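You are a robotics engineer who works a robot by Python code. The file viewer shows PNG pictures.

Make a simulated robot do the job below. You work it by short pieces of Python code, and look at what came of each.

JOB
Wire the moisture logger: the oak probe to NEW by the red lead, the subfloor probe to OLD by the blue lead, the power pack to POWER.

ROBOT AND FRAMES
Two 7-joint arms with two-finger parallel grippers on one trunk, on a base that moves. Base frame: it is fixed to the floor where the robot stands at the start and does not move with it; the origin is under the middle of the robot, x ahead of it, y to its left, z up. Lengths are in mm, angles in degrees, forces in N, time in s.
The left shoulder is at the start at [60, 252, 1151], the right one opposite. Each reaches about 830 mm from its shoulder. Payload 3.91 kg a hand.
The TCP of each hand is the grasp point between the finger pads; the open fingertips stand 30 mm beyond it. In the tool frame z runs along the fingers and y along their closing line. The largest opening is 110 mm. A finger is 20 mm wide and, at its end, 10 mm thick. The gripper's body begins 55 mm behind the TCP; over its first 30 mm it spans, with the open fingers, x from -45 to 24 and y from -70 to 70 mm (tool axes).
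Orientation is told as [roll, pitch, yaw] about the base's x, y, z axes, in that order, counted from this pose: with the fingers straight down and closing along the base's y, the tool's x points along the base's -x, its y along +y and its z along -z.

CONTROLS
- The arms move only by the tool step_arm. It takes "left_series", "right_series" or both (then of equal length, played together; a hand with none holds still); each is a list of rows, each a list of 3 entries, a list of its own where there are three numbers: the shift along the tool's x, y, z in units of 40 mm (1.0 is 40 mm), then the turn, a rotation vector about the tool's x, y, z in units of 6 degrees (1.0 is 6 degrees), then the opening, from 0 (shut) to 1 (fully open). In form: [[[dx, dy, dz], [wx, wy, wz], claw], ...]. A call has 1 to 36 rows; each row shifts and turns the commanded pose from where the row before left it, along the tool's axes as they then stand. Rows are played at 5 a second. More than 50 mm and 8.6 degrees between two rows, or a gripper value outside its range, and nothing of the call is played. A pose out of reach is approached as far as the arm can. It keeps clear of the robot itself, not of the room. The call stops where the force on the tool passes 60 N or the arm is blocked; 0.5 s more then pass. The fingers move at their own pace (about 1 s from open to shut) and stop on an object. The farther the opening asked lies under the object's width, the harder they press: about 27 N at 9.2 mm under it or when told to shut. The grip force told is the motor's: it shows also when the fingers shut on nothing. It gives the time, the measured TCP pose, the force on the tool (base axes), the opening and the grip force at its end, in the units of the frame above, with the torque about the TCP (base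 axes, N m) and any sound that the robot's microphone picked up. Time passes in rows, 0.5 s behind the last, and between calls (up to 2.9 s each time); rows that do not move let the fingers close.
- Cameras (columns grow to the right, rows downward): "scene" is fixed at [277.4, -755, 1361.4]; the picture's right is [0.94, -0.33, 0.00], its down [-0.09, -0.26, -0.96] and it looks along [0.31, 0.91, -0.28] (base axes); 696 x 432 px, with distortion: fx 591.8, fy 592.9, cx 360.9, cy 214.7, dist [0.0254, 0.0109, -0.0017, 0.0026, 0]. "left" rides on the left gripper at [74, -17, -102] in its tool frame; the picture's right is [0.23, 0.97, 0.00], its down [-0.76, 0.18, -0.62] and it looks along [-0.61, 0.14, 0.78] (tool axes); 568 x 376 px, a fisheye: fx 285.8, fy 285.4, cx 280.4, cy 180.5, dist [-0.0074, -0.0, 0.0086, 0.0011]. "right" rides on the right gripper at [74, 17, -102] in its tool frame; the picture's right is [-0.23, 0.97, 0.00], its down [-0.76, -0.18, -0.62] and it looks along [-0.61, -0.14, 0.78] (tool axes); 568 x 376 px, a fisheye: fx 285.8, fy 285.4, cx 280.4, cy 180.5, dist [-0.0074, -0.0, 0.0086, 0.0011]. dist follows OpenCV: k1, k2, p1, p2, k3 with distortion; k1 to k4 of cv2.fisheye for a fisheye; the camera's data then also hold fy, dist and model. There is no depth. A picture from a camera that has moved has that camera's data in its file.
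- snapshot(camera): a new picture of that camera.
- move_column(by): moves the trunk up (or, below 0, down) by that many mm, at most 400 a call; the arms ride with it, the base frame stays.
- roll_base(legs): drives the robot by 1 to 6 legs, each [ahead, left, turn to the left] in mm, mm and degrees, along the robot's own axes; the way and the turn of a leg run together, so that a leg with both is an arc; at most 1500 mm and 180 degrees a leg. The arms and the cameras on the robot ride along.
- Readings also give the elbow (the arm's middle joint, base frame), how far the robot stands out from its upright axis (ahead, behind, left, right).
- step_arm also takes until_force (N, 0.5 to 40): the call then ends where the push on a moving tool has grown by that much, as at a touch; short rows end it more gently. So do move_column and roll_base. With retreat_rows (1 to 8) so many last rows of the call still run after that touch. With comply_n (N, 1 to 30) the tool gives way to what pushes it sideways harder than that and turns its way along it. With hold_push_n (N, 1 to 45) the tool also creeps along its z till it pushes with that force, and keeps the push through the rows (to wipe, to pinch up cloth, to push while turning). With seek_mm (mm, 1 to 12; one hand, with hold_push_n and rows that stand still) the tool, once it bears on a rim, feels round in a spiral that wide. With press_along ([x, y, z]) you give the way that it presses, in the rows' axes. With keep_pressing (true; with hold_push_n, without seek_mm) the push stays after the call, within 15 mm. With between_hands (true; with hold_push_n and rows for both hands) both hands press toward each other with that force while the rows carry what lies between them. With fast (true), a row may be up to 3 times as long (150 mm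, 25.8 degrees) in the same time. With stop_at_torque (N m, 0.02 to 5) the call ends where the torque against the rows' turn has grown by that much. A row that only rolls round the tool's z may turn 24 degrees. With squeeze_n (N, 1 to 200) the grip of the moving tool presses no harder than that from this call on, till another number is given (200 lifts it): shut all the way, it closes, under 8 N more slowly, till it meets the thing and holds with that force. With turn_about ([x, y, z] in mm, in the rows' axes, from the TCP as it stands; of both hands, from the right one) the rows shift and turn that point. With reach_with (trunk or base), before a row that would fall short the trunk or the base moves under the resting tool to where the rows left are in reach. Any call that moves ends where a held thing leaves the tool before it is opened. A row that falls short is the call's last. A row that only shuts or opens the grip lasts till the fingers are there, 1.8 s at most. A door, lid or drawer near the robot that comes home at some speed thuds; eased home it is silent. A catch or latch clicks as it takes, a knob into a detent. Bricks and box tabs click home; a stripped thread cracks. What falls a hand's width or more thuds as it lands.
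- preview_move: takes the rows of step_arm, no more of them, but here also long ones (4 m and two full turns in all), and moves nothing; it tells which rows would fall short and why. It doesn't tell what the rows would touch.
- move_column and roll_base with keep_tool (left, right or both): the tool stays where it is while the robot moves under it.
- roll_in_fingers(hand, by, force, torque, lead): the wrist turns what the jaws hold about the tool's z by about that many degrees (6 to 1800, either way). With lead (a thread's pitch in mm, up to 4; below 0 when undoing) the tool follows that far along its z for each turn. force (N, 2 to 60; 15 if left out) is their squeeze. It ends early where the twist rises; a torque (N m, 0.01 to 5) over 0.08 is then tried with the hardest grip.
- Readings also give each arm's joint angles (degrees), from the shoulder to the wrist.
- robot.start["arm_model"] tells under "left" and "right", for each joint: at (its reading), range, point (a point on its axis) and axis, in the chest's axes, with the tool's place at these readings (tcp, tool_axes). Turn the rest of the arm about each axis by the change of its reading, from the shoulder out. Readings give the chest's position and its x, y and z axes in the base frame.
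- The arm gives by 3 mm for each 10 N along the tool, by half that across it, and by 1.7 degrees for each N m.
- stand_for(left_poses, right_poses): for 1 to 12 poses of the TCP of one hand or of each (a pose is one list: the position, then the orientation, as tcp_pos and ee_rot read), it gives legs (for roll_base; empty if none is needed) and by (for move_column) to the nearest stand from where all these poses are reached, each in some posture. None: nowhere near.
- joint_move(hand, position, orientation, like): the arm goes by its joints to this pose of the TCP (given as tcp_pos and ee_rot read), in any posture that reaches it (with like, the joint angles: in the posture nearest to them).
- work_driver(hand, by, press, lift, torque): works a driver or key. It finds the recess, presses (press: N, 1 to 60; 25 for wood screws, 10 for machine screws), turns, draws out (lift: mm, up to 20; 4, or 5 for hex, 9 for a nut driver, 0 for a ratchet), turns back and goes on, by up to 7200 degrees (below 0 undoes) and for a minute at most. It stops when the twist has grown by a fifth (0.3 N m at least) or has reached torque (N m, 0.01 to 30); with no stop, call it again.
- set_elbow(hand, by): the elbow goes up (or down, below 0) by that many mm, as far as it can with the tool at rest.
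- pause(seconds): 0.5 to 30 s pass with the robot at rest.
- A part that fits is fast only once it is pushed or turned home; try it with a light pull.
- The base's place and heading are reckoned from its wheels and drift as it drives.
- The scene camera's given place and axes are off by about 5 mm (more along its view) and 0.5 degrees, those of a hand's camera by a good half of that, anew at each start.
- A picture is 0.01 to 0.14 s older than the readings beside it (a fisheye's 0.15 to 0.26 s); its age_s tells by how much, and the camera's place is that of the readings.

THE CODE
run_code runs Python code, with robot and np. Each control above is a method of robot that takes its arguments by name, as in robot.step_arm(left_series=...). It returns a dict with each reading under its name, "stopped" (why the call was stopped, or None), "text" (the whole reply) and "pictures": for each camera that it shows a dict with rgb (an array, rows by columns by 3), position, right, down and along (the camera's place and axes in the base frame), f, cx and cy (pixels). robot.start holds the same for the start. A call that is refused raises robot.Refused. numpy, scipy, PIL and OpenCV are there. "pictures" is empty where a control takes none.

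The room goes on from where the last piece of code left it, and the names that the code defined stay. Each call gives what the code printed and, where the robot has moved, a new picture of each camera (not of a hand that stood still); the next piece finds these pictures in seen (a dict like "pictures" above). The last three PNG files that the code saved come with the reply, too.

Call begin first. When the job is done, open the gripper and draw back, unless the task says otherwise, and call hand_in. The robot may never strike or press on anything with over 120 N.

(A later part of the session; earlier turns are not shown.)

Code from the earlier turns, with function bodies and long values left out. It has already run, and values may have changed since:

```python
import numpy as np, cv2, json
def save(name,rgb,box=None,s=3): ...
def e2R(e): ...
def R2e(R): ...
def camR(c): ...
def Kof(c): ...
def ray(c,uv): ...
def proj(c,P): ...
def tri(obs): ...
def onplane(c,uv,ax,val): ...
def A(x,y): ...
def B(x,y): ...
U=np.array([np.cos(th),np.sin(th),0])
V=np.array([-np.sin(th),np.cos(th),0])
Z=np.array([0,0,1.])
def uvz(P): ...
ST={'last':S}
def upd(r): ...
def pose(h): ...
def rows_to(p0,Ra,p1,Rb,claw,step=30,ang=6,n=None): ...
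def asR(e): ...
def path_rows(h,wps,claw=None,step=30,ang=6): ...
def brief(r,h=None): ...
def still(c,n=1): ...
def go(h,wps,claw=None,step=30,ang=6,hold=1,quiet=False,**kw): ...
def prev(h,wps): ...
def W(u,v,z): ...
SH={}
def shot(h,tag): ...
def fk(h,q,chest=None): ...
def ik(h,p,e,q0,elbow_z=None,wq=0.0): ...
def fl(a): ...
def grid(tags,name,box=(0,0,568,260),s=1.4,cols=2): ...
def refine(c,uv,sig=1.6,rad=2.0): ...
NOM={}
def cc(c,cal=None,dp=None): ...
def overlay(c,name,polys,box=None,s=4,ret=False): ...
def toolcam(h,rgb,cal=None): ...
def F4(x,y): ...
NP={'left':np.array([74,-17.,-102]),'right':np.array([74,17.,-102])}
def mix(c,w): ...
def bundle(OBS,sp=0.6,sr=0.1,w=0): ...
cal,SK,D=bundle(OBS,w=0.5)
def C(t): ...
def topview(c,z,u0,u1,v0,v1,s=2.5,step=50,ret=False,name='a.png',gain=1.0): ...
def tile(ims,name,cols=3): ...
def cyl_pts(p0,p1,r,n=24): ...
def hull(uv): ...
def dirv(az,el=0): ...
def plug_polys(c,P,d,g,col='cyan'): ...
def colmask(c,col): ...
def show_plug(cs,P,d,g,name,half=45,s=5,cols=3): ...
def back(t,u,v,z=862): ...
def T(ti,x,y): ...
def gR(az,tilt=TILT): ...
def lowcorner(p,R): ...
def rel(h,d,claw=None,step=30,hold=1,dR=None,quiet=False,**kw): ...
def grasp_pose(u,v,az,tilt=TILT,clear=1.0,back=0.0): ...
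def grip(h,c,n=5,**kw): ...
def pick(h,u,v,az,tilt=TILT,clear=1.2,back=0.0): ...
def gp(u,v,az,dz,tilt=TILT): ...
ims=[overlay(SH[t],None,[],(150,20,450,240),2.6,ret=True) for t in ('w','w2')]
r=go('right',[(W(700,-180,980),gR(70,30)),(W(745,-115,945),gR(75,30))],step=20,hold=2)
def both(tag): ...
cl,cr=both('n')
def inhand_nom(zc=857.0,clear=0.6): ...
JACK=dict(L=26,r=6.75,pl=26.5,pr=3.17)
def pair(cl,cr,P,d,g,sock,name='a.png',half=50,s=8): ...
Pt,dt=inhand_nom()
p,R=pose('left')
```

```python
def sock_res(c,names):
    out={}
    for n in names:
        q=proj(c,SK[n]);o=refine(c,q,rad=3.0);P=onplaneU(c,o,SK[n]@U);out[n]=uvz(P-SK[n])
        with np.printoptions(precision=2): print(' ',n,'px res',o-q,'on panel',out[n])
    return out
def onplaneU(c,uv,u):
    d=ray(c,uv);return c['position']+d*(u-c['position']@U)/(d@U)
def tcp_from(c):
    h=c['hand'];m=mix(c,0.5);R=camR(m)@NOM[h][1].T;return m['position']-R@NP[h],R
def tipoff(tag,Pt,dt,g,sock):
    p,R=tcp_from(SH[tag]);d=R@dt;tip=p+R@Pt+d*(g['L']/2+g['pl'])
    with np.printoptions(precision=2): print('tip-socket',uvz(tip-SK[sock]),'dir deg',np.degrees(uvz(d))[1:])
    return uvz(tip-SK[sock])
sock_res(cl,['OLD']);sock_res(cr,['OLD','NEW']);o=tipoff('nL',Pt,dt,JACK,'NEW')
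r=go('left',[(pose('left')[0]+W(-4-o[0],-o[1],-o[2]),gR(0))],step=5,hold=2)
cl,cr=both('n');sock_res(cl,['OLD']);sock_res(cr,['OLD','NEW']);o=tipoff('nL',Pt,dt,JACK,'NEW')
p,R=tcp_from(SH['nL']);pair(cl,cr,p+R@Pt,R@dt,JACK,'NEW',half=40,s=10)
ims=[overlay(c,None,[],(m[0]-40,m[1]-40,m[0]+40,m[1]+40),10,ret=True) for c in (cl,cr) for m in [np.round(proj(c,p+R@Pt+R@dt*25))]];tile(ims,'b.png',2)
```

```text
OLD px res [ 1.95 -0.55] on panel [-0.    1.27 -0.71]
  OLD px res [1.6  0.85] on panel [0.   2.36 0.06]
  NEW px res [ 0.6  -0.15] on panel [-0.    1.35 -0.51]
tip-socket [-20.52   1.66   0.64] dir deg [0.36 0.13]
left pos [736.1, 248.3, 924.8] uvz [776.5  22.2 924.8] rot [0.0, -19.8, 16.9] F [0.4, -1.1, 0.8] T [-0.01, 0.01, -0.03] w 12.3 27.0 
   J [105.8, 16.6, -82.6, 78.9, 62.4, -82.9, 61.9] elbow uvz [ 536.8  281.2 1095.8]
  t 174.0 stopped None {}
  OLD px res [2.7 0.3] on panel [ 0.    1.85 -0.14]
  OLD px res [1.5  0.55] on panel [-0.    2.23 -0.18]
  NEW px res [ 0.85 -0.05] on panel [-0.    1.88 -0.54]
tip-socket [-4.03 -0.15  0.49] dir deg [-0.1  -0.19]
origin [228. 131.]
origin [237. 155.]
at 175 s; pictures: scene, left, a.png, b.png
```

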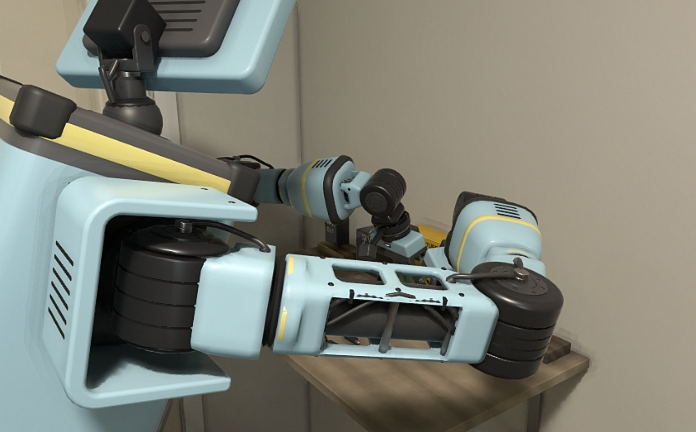

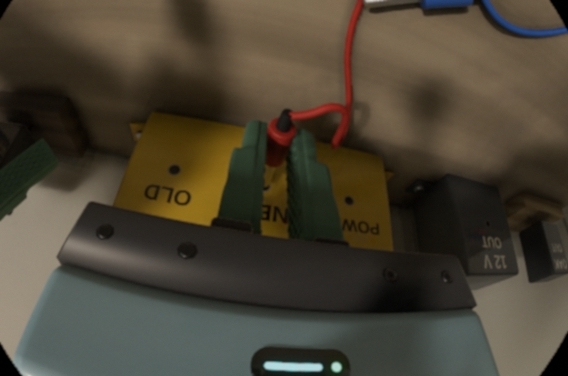

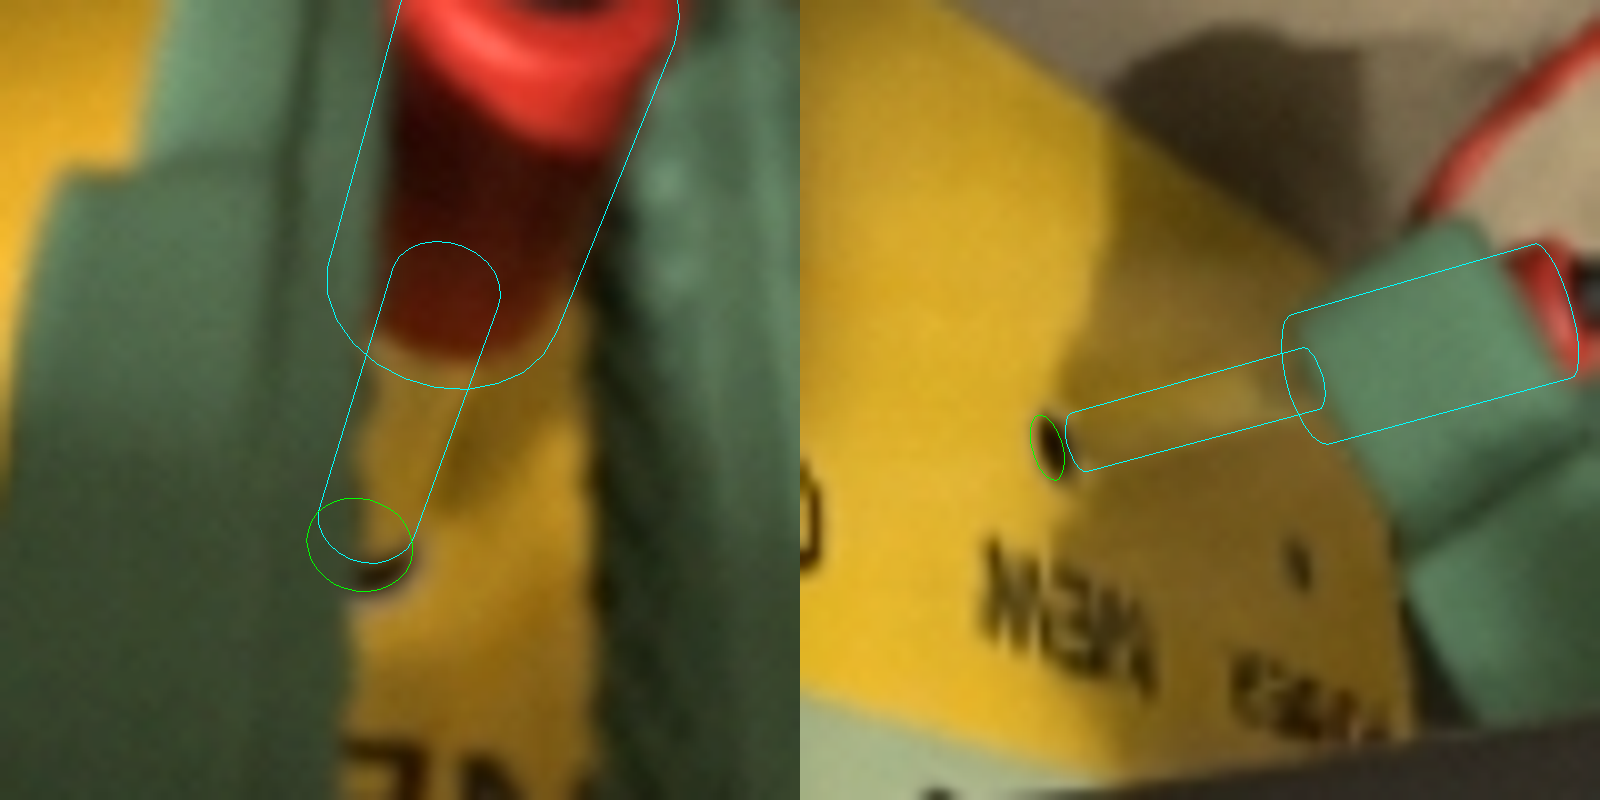

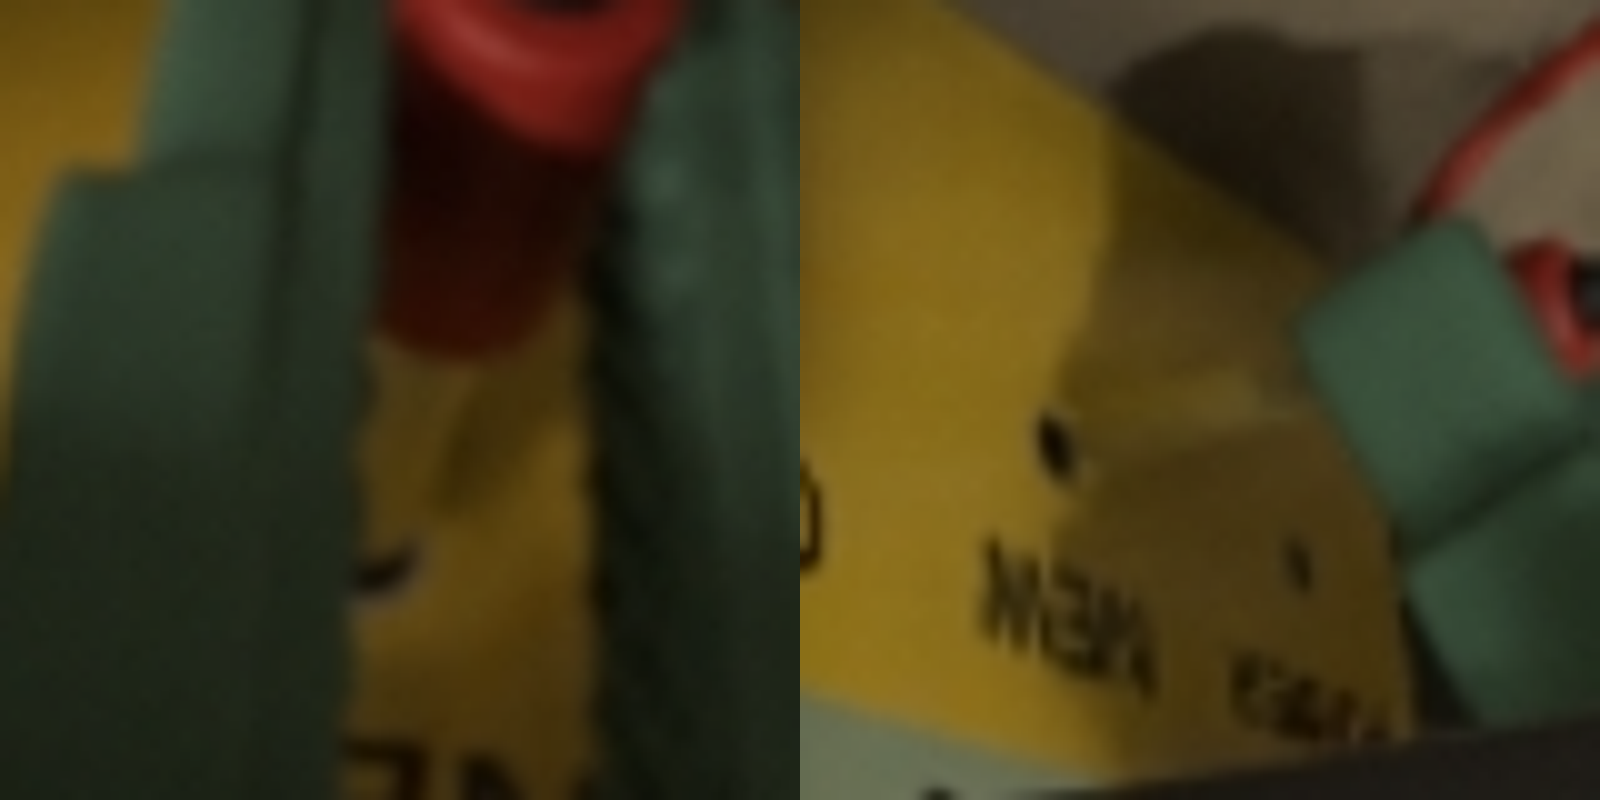

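```python
def push(h,mm,F,step=1.0,**kw):
    r=rel(h,(mm,0,0),step=step,hold=0,until_force=F,quiet=True,**kw)
    print('u,v,z',uvz(np.array(r[h+'_tcp_pos'])),'F uvz',uvz(np.array(r[h+'_contact_force'])),'T',r[h+'_torque'],'w',r[h+'_width'],'|',(r['stopped'] or '')[:70],[l for l in r['text'].split('\n') if 'sound' in l or 'click' in l or 'heard' in l])
    return r
r=rel('left',(0,1.0,0),step=2)
r=push('left',12,5)
r=upd(robot.pause(seconds=1));brief(r,'left')
```

```text
left pos [734.5, 249.1, 924.7] uvz [775.2  23.5 924.7] rot [0.0, -19.8, 16.9] F [0.5, 0.2, -0.7] T [-0.01, 0.01, -0.01] w 12.3 26.9 
   J [105.8, 16.7, -82.6, 78.8, 62.4, -82.9, 61.7] elbow uvz [ 536.3  279.9 1095.5]
  t 175.5 stopped None {}
u,v,z [785.6  23.8 923.6] F uvz [-1.6  0.1 -3.5] T [-0.07, 0.11, -0.04] w 12.3 |  []
left pos [744.4, 252.4, 923.6] uvz [785.7  23.7 923.6] rot [0.0, -19.6, 16.8] F [-1.1, -1.7, -2.9] T [-0.06, 0.19, -0.05] w 12.3 27.2 
   J [105.9, 15.5, -82.2, 75.4, 62.9, -82.3, 59.5] elbow uvz [ 540.8  273.  1097.9]
  t 179.3 stopped None {}
at 179 s; pictures: scene, left
```

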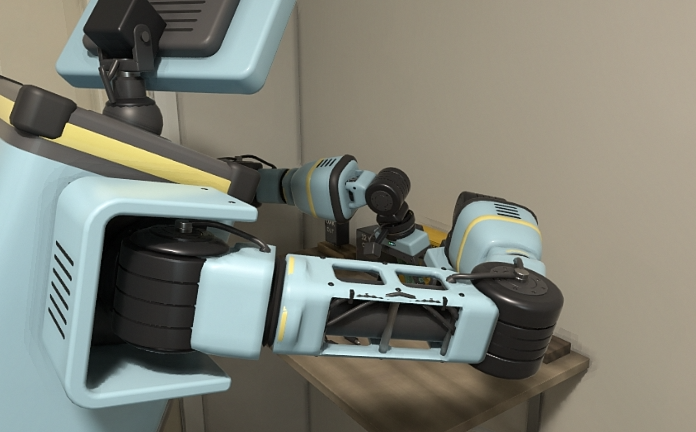

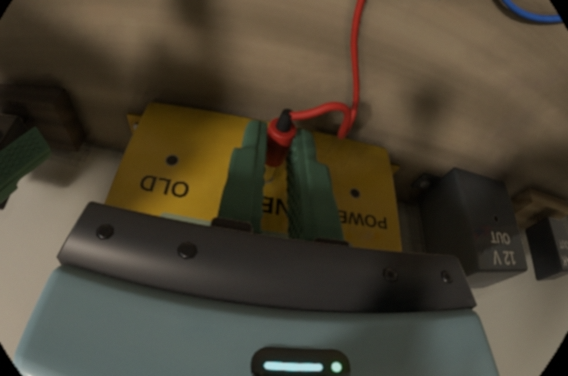

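```python
r=rel('left',(0,-0.1,-0.6),step=2,hold=2)
r=push('left',10,8)
r=push('left',14,10)
cl,cr=both('n');brief(ST['last'],'left')
def look2(cl,cr,P,name='b.png',half=40,s=10):
    ims=[]
    for c in (cl,cr):
        m=np.round(proj(c,P)).astype(int);cg=dict(c);crop=c['rgb'][max(0,m[1]-half):m[1]+half,max(0,m[0]-half):m[0]+half];cg['rgb']=np.clip(c['rgb']*min(3,230/np.percentile(crop,99.5)),0,255)
        ims.append(overlay(cg,None,[],(m[0]-half,m[1]-half,m[0]+half,m[1]+half),s,ret=True))
    tile(ims,name,2)
look2(cl,cr,SK['NEW']-8*U);o=tipoff('nL',Pt,dt,JACK,'NEW')
```

```text
left pos [744.7, 252.7, 923.4] uvz [786.   23.9 923.4] rot [-0.1, -19.7, 16.8] F [-0.5, -1.9, -1.9] T [-0.05, 0.07, -0.07] w 12.3 27.0 
   J [105.9, 15.6, -82.2, 75.5, 62.7, -82.1, 59.4] elbow uvz [ 539.6  272.7 1094.4]
  t 179.9 stopped None {}
u,v,z [796.3  23.3 924.4] F uvz [-3.  -3.  -1.2] T [-0.06, 0.07, -0.09] w 12.3 |  []
u,v,z [809.   23.1 924.5] F uvz [-9.3 -1.1 -0.4] T [-0.11, 0.22, -0.03] w 12.3 |  ['heard: snap']
left pos [767.1, 258.6, 924.4] uvz [809.2  23.  924.4] rot [-0.1, -19.2, 16.8] F [-8.0, -4.2, -1.4] T [-0.12, 0.24, -0.05] w 12.3 26.7 
   J [106.2, 12.6, -81.5, 67.5, 63.4, -80.9, 54.6] elbow uvz [ 539.   252.9 1096.3]
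  t 186.5 stopped None {}
tip-socket [27.95  0.04  0.26] dir deg [-0.21 -0.81]
at 187 s; pictures: scene, left, b.png
```

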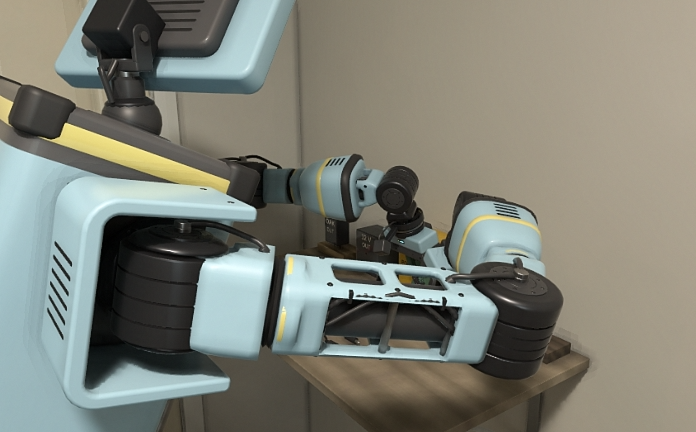

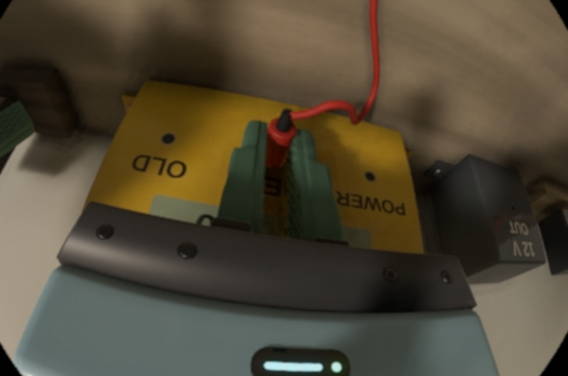

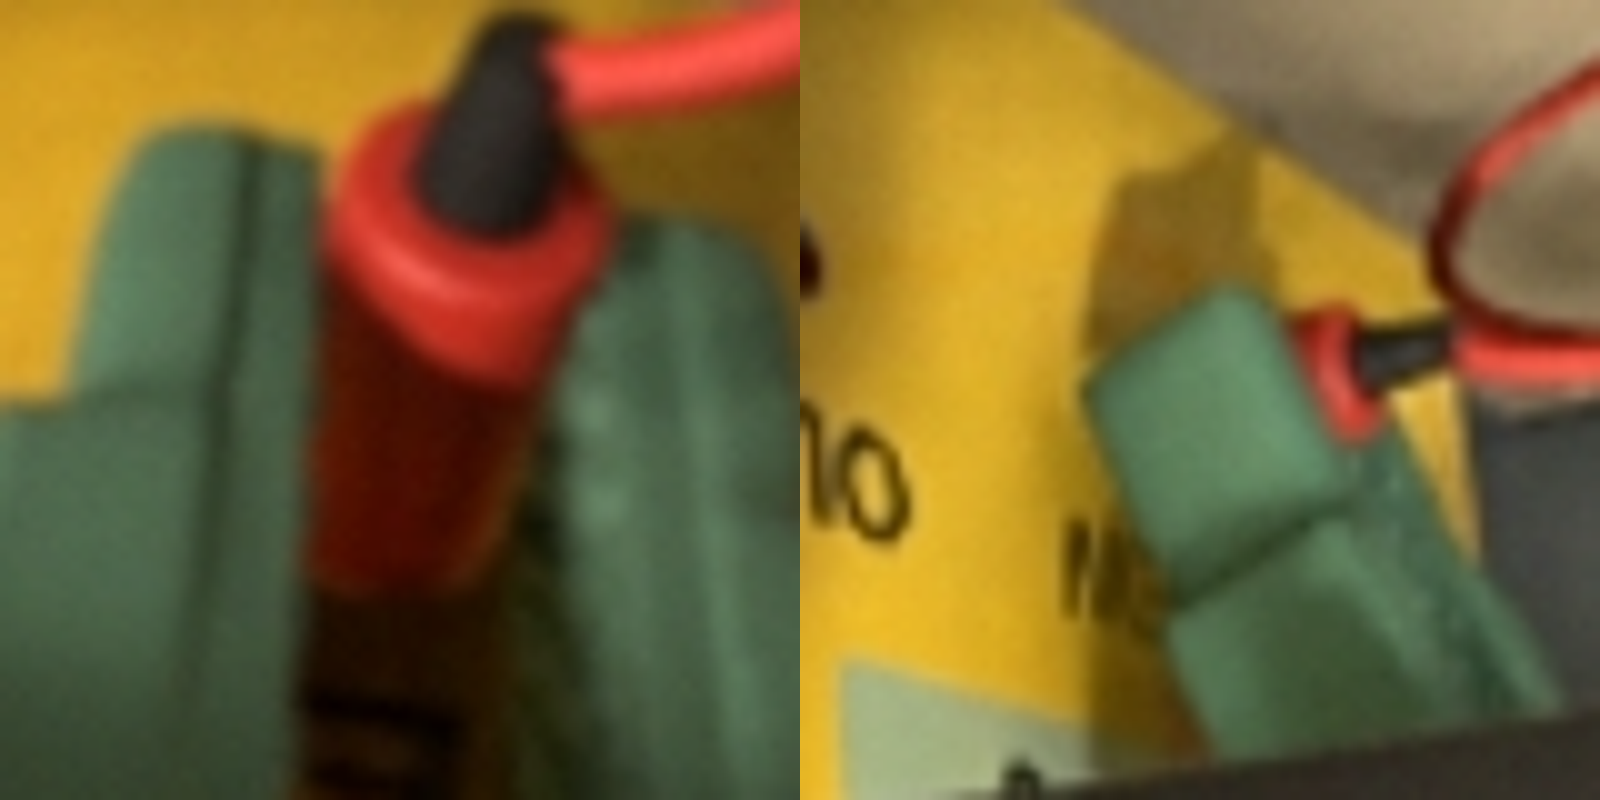

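```python
r=push('left',1.0,8,step=0.5)
def feel(h):
    r=upd(robot.pause(seconds=1.0));print('  feel',uvz(np.array(r[h+'_tcp_pos'])),'F',uvz(np.array(r[h+'_contact_force'])),[l for l in r['text'].split('\n') if 'heard' in l]);return uvz(np.array(r[h+'_contact_force']))
f=feel('left')
for i in range(8):
    if f[0]>1.5: break
    r=rel('left',(-(0.8 if f[0]<-5 else 0.4),0,0),step=2,hold=0,quiet=True);print([l for l in r['text'].split('\n') if 'heard' in l]);f=feel('left')
```

```text
u,v,z [808.1  23.3 923.7] F uvz [-10.6  -1.2  -1.4] T [-0.13, 0.25, -0.02] w 12.3 |  []
  feel [808.1  23.3 923.8] F [-10.6  -0.2  -0.6] []
[]
  feel [808.1  23.3 923.8] F [-10.7  -1.8  -0.8] []
[]
  feel [808.   23.4 923.7] F [-6.6 -0.7 -0.5] []
[]
  feel [808.   23.4 923.6] F [-4.  -1.9 -1.7] []
[]
  feel [808.   23.4 923.6] F [-3.9 -1.5 -2.3] []
[]
  feel [808.   23.4 923.6] F [-4.2 -1.1 -3.1] []
[]
  feel [807.9  23.4 923.6] F [-1.8 -3.2 -2.7] []
[]
  feel [807.9  23.4 923.6] F [-1.2 -2.7 -2.9] []
[]
  feel [807.9  23.4 923.5] F [-2.  -1.2 -2.9] []
at 199 s; pictures: scene
```

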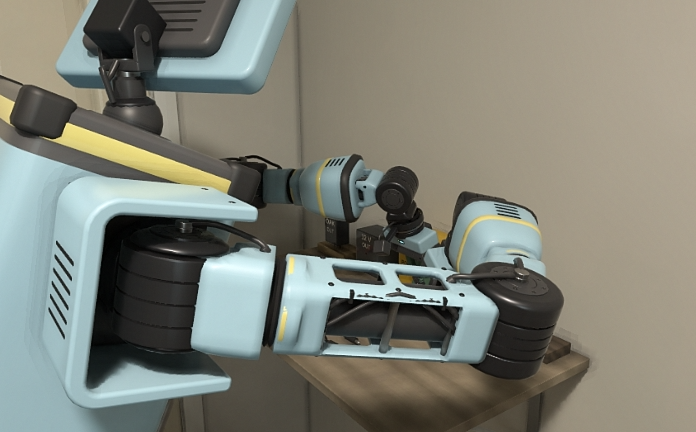

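```python
r=rel('left',(-1.3,0.2,-0.3),step=2,hold=0,quiet=True);f=feel('left')
r=rel('left',(0.7,0,0),step=2,hold=0,quiet=True);f=feel('left')
r=grip('left',0.24,4)
r=rel('left',(-4,0,18),step=6,quiet=True)
r=rel('left',(-30,0,25),step=12);cl,cr=both('n')
ims=[]
for c in (cl,cr):
    m=np.round(proj(c,SK['NEW']-12*U));ims.append(overlay(c,None,plug_polys(c,SK['NEW']+0.8*V-13*U,U,JACK)[:1],(m[0]-45,m[1]-45,m[0]+45,m[1]+45),8,ret=True))
tile(ims,'a.png',2)
```

```text
feel [807.8  23.5 923.3] F [ 3.9 -2.3 -1.9] []
  feel [807.8  23.4 923.4] F [ 1.9 -1.6 -3. ] []
left pos [765.4, 259.8, 923.8] uvz [807.9  24.7 923.8] rot [-0.2, -19.7, 16.8] F [0.0, -0.5, 0.1] T [0.01, 0.03, -0.01] w 26.8 0.0 
   J [106.5, 13.2, -82.8, 68.6, 63.8, -80.0, 55.6] elbow uvz [ 540.9  259.1 1099.8]
  t 203.4 stopped None {}
left pos [731.4, 248.2, 966.6] uvz [772.   23.5 966.6] rot [-0.1, -19.9, 16.8] F [0.5, 0.3, 0.7] T [0.01, 0.02, -0.02] w 26.8 0.1 
   J [108.9, 17.1, -80.5, 80.2, 65.1, -86.7, 61.4] elbow uvz [ 539.3  281.2 1117.8]
  t 205.9 stopped None {}
at 207 s; pictures: scene, left, a.png
```

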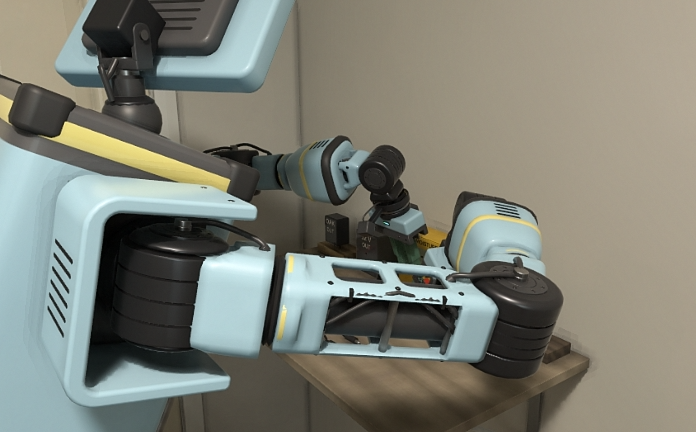

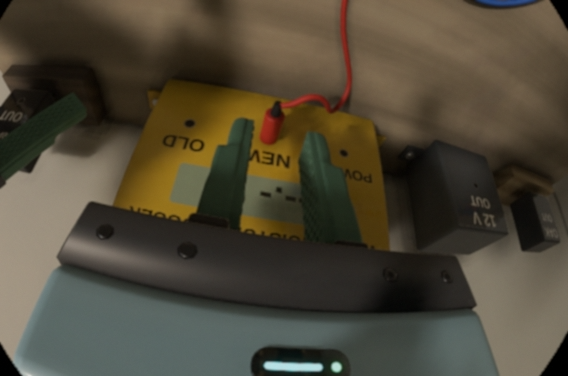

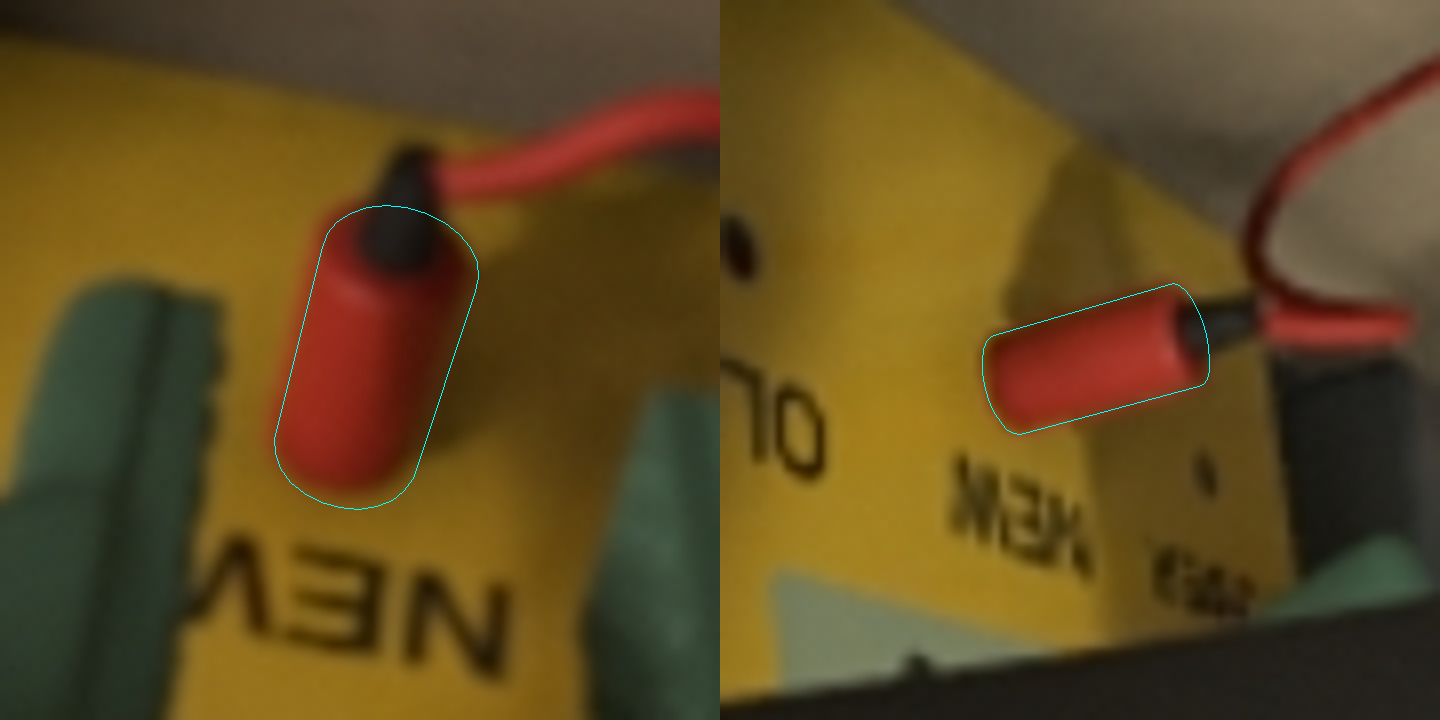

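```python
r=go('left',[(W(700,120,1020),gR(0,15)),(W(610,230,1030),gR(0,0))],claw=1.0,hold=2,quiet=True);shot('left','s')
topview(C('s'),853,480,880,-100,470,s=2.4,name='a.png',gain=1.3)
r=go('left',[(W(640,360,960),gR(40,20)),gp(657,385,62,35)],claw=0.27,hold=2);shot('left','g')
topview(C('g'),857,600,740,310,450,s=6,step=10,gain=1.6,name='b.png')
```

```text
left pos [514.2, 550.8, 918.6] uvz [652.8 376.4 918.6] rot [-0.3, -20.0, 78.9] F [-0.4, -0.4, -0.6] T [0.01, -0.01, -0.02] w 29.5 0.1 
   J [99.2, 65.7, -78.3, 108.3, 63.0, -93.3, 103.4] elbow uvz [ 373.   501.8 1105.9]
  t 212.4 stopped None {}
at 212 s; pictures: scene, left, a.png, b.png
```

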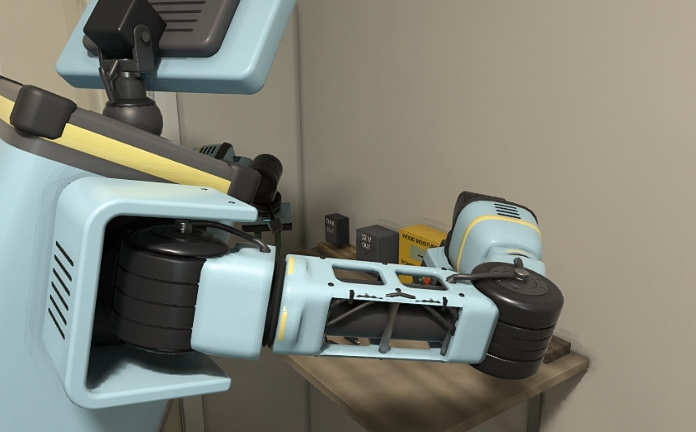

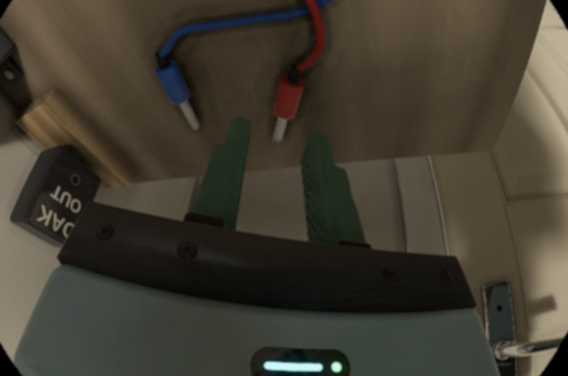

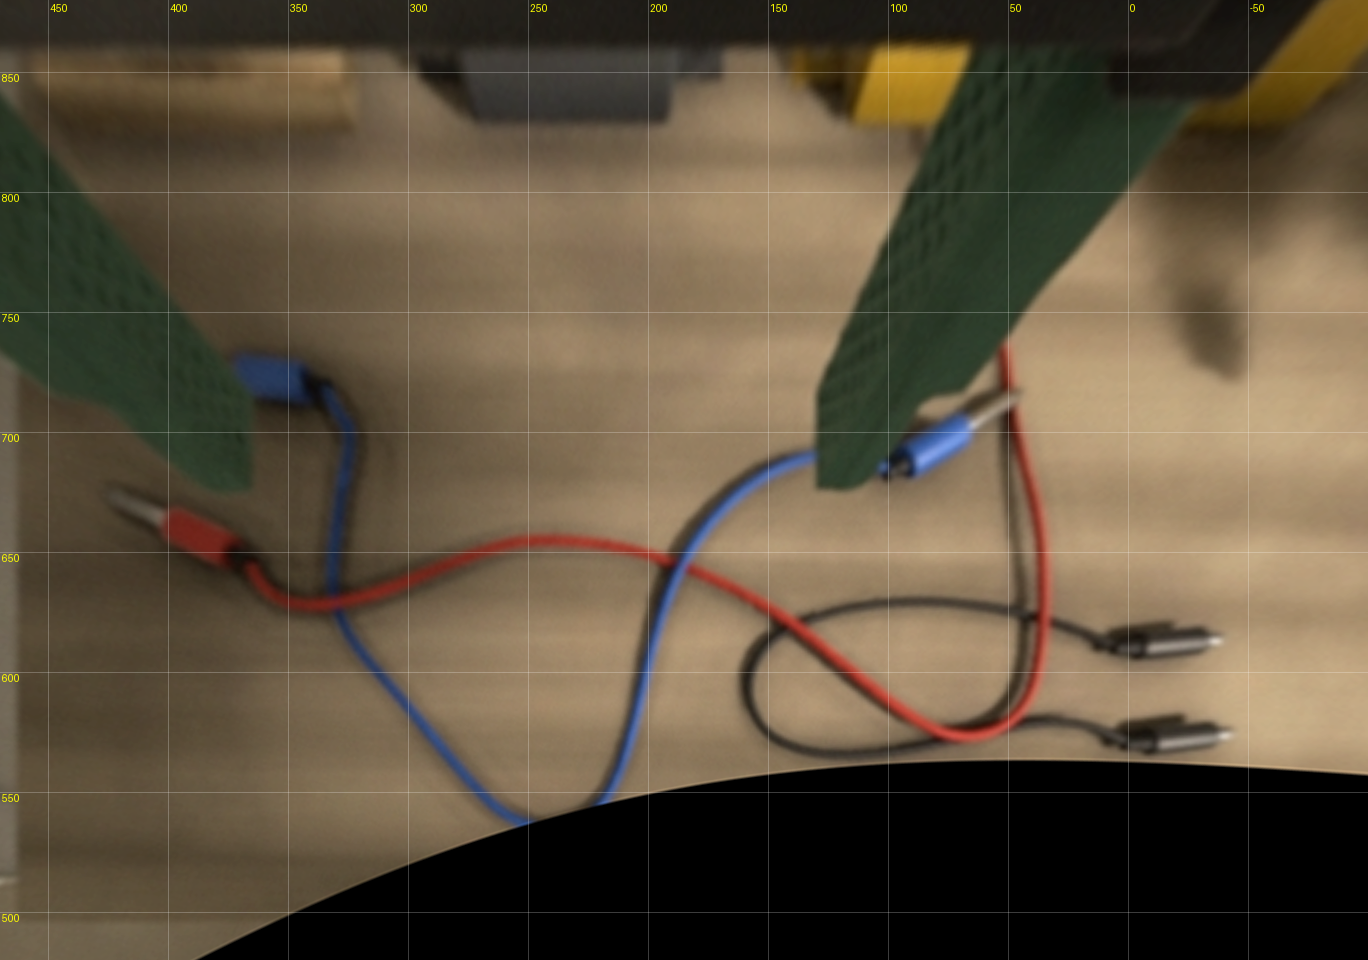

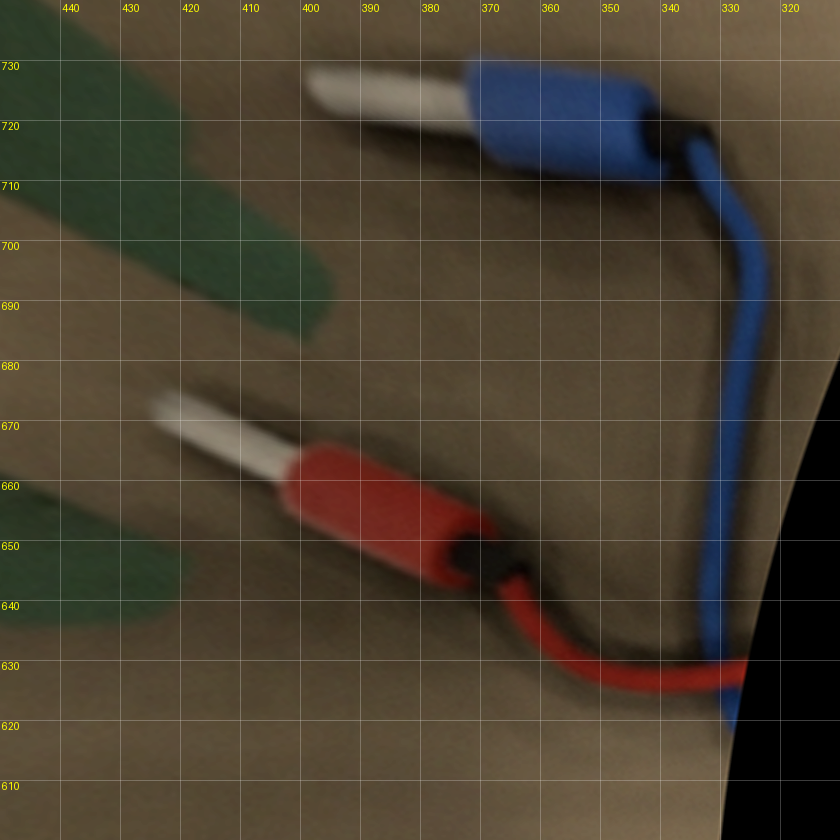

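```python
r=go('left',[gp(654.5,386,65,25)],quiet=True)
r=pick('left',654.3,385.7,65)
if r['left_width']>10:
    r=go('left',[gp(655,378,65,30),gp(700,345,50,75),gp(760,290,35,60),gp(775,300,25,35)],step=14,ang=4,quiet=True);shot('left','g1')
    r=go('left',[gp(770,345,15,40),gp(768,382.5,0,43)],step=12,ang=4,hold=2);shot('left','g2')
    r=go('right',[(W(720,-110,990),gR(70,30)),(W(680,80,1020),gR(60,25))],hold=1);shot('right','w')
    grid(['g1','g2'],'b.png')
    topview(C('w'),853,480,880,-100,470,s=2.4,name='a.png',gain=1.3)
```

```text
left pos [510.2, 548.8, 883.0] uvz [648.4 375.7 883. ] rot [0.2, -20.0, 82.0] F [1.2, -0.4, 0.4] T [0.02, 0.0, 0.03] w 29.5 0.0 
   J [95.4, 64.6, -79.4, 106.8, 60.4, -91.1, 107.5] elbow uvz [ 376.5  499.5 1095.5]
  t 214.7 stopped None {}
low corner 851.3891916910366
left pos [510.4, 548.8, 882.9] uvz [648.6 375.6 882.9] rot [0.2, -20.0, 82.0] F [0.1, 0.5, -0.1] T [-0.01, -0.01, -0.02] w 12.7 27.2 
   J [95.4, 64.6, -79.4, 106.8, 60.4, -91.1, 107.5] elbow uvz [ 376.5  499.5 1095.5]
  t 216.3 stopped None {}
left pos [611.7, 585.0, 925.2] uvz [756.  380.6 925.2] rot [0.3, -20.0, 17.2] F [-0.1, -0.4, 0.2] T [0.01, 0.02, 0.0] w 12.7 27.2 
   J [101.2, 59.7, -77.3, 85.9, 73.7, -72.0, 27.1] elbow uvz [ 402.2  483.2 1110.5]
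  t 222.6 stopped None {}
right pos [626.1, 274.9, 1019.1] uvz [ 679.1   79.8 1019.1] rot [-0.1, -25.2, 77.3] F [-0.2, -0.1, -0.3] T [0.01, -0.02, -0.03] w 109.9 0.1 
   J [114.3, 3.1, -80.5, 82.0, 79.2, -75.3, 18.9] elbow uvz [ 550.6 -282.  1145.6]
  t 225.1 stopped None {}
at 225 s; pictures: scene, right, left, b.png, a.png
```

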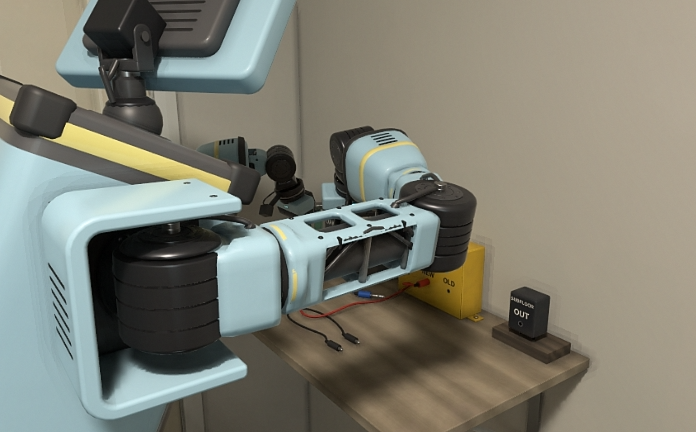

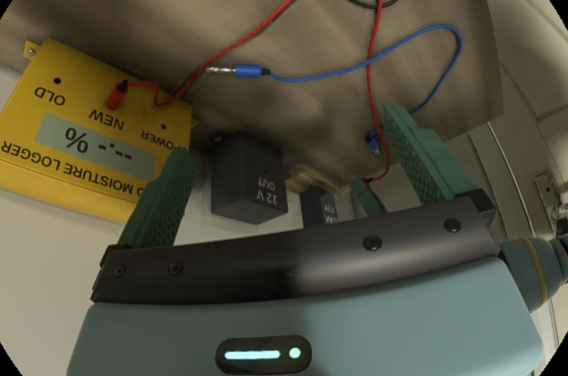

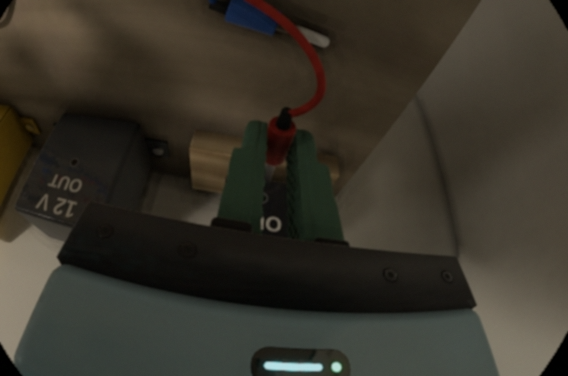

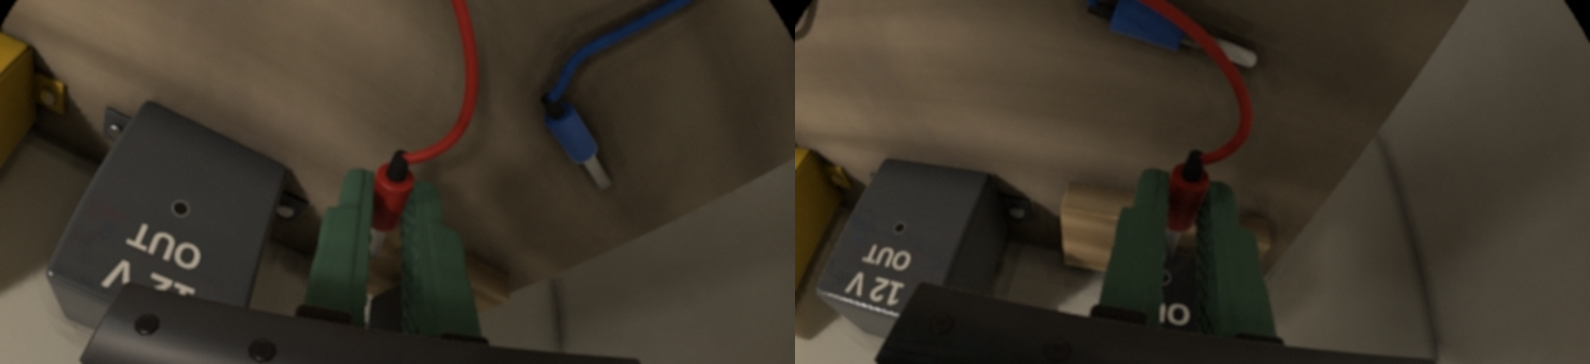

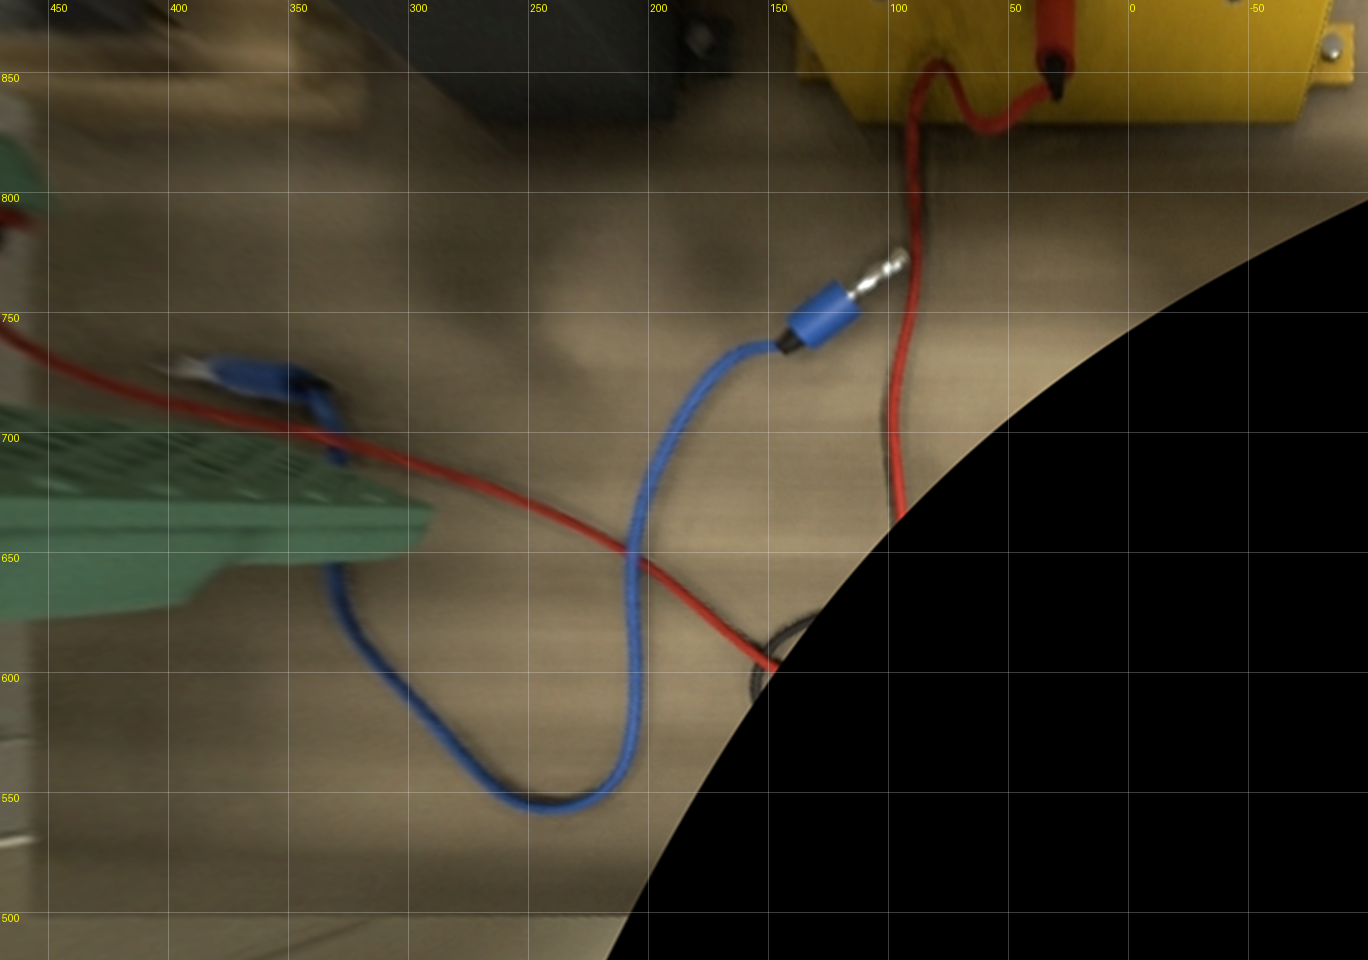

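```python
r=go('right',[(W(725,190,950),gR(62,33))],step=20,hold=2)
cl,cr=both('n');sock_res(cl,['PP']);sock_res(cr,['OAK']);Pt,dt=inhand_nom(clear=1.1);o=tipoff('nL',Pt,dt,JACK,'OAK')
r=go('left',[(pose('left')[0]+W(-6-o[0],-o[1],-o[2]),gR(0))],step=5,hold=2)
cl,cr=both('n');sock_res(cl,['PP']);sock_res(cr,['OAK']);o=tipoff('nL',Pt,dt,JACK,'OAK')
p,R=tcp_from(SH['nL']);pair(cl,cr,p+R@Pt,R@dt,JACK,'OAK',half=40,s=10);look2(cl,cr,p+R@Pt+R@dt*25)
```

```text
right pos [637.8, 392.8, 951.0] uvz [724.8 189.2 951. ] rot [-0.2, -32.9, 78.9] F [-0.5, 0.2, -0.3] T [0.04, 0.0, 0.01] w 109.9 0.0 
   J [107.0, -16.7, -82.4, 49.6, 74.6, -59.4, 4.4] elbow uvz [ 520.9 -170.9 1103.4]
  t 227.1 stopped None {}
  PP px res [ 0.55 -1.2 ] on panel [-0.   -0.02 -1.13]
  OAK px res [-3.   0.5] on panel [-0.   -7.17  1.77]
tip-socket [-23.33  -1.73  -0.13] dir deg [ 0.38 -0.08]
left pos [629.8, 590.5, 925.8] uvz [774.9 380.6 925.8] rot [0.3, -19.9, 16.7] F [0.4, 0.4, 0.0] T [0.0, 0.0, -0.01] w 12.7 26.9 
   J [102.0, 57.0, -76.7, 81.2, 74.1, -72.4, 24.3] elbow uvz [ 420.3  473.9 1104.8]
  t 229.4 stopped None {}
  PP px res [ 1.15 -0.  ] on panel [-0.    1.04 -0.18]
  OAK px res [ 3.   -2.15] on panel [-0.    8.09 -4.13]
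tip-socket [-5.01 -1.12  0.04] dir deg [-0.12 -0.12]
origin [228. 130.]
origin [284. 148.]
at 231 s; pictures: scene, right, left, a.png, b.png
```

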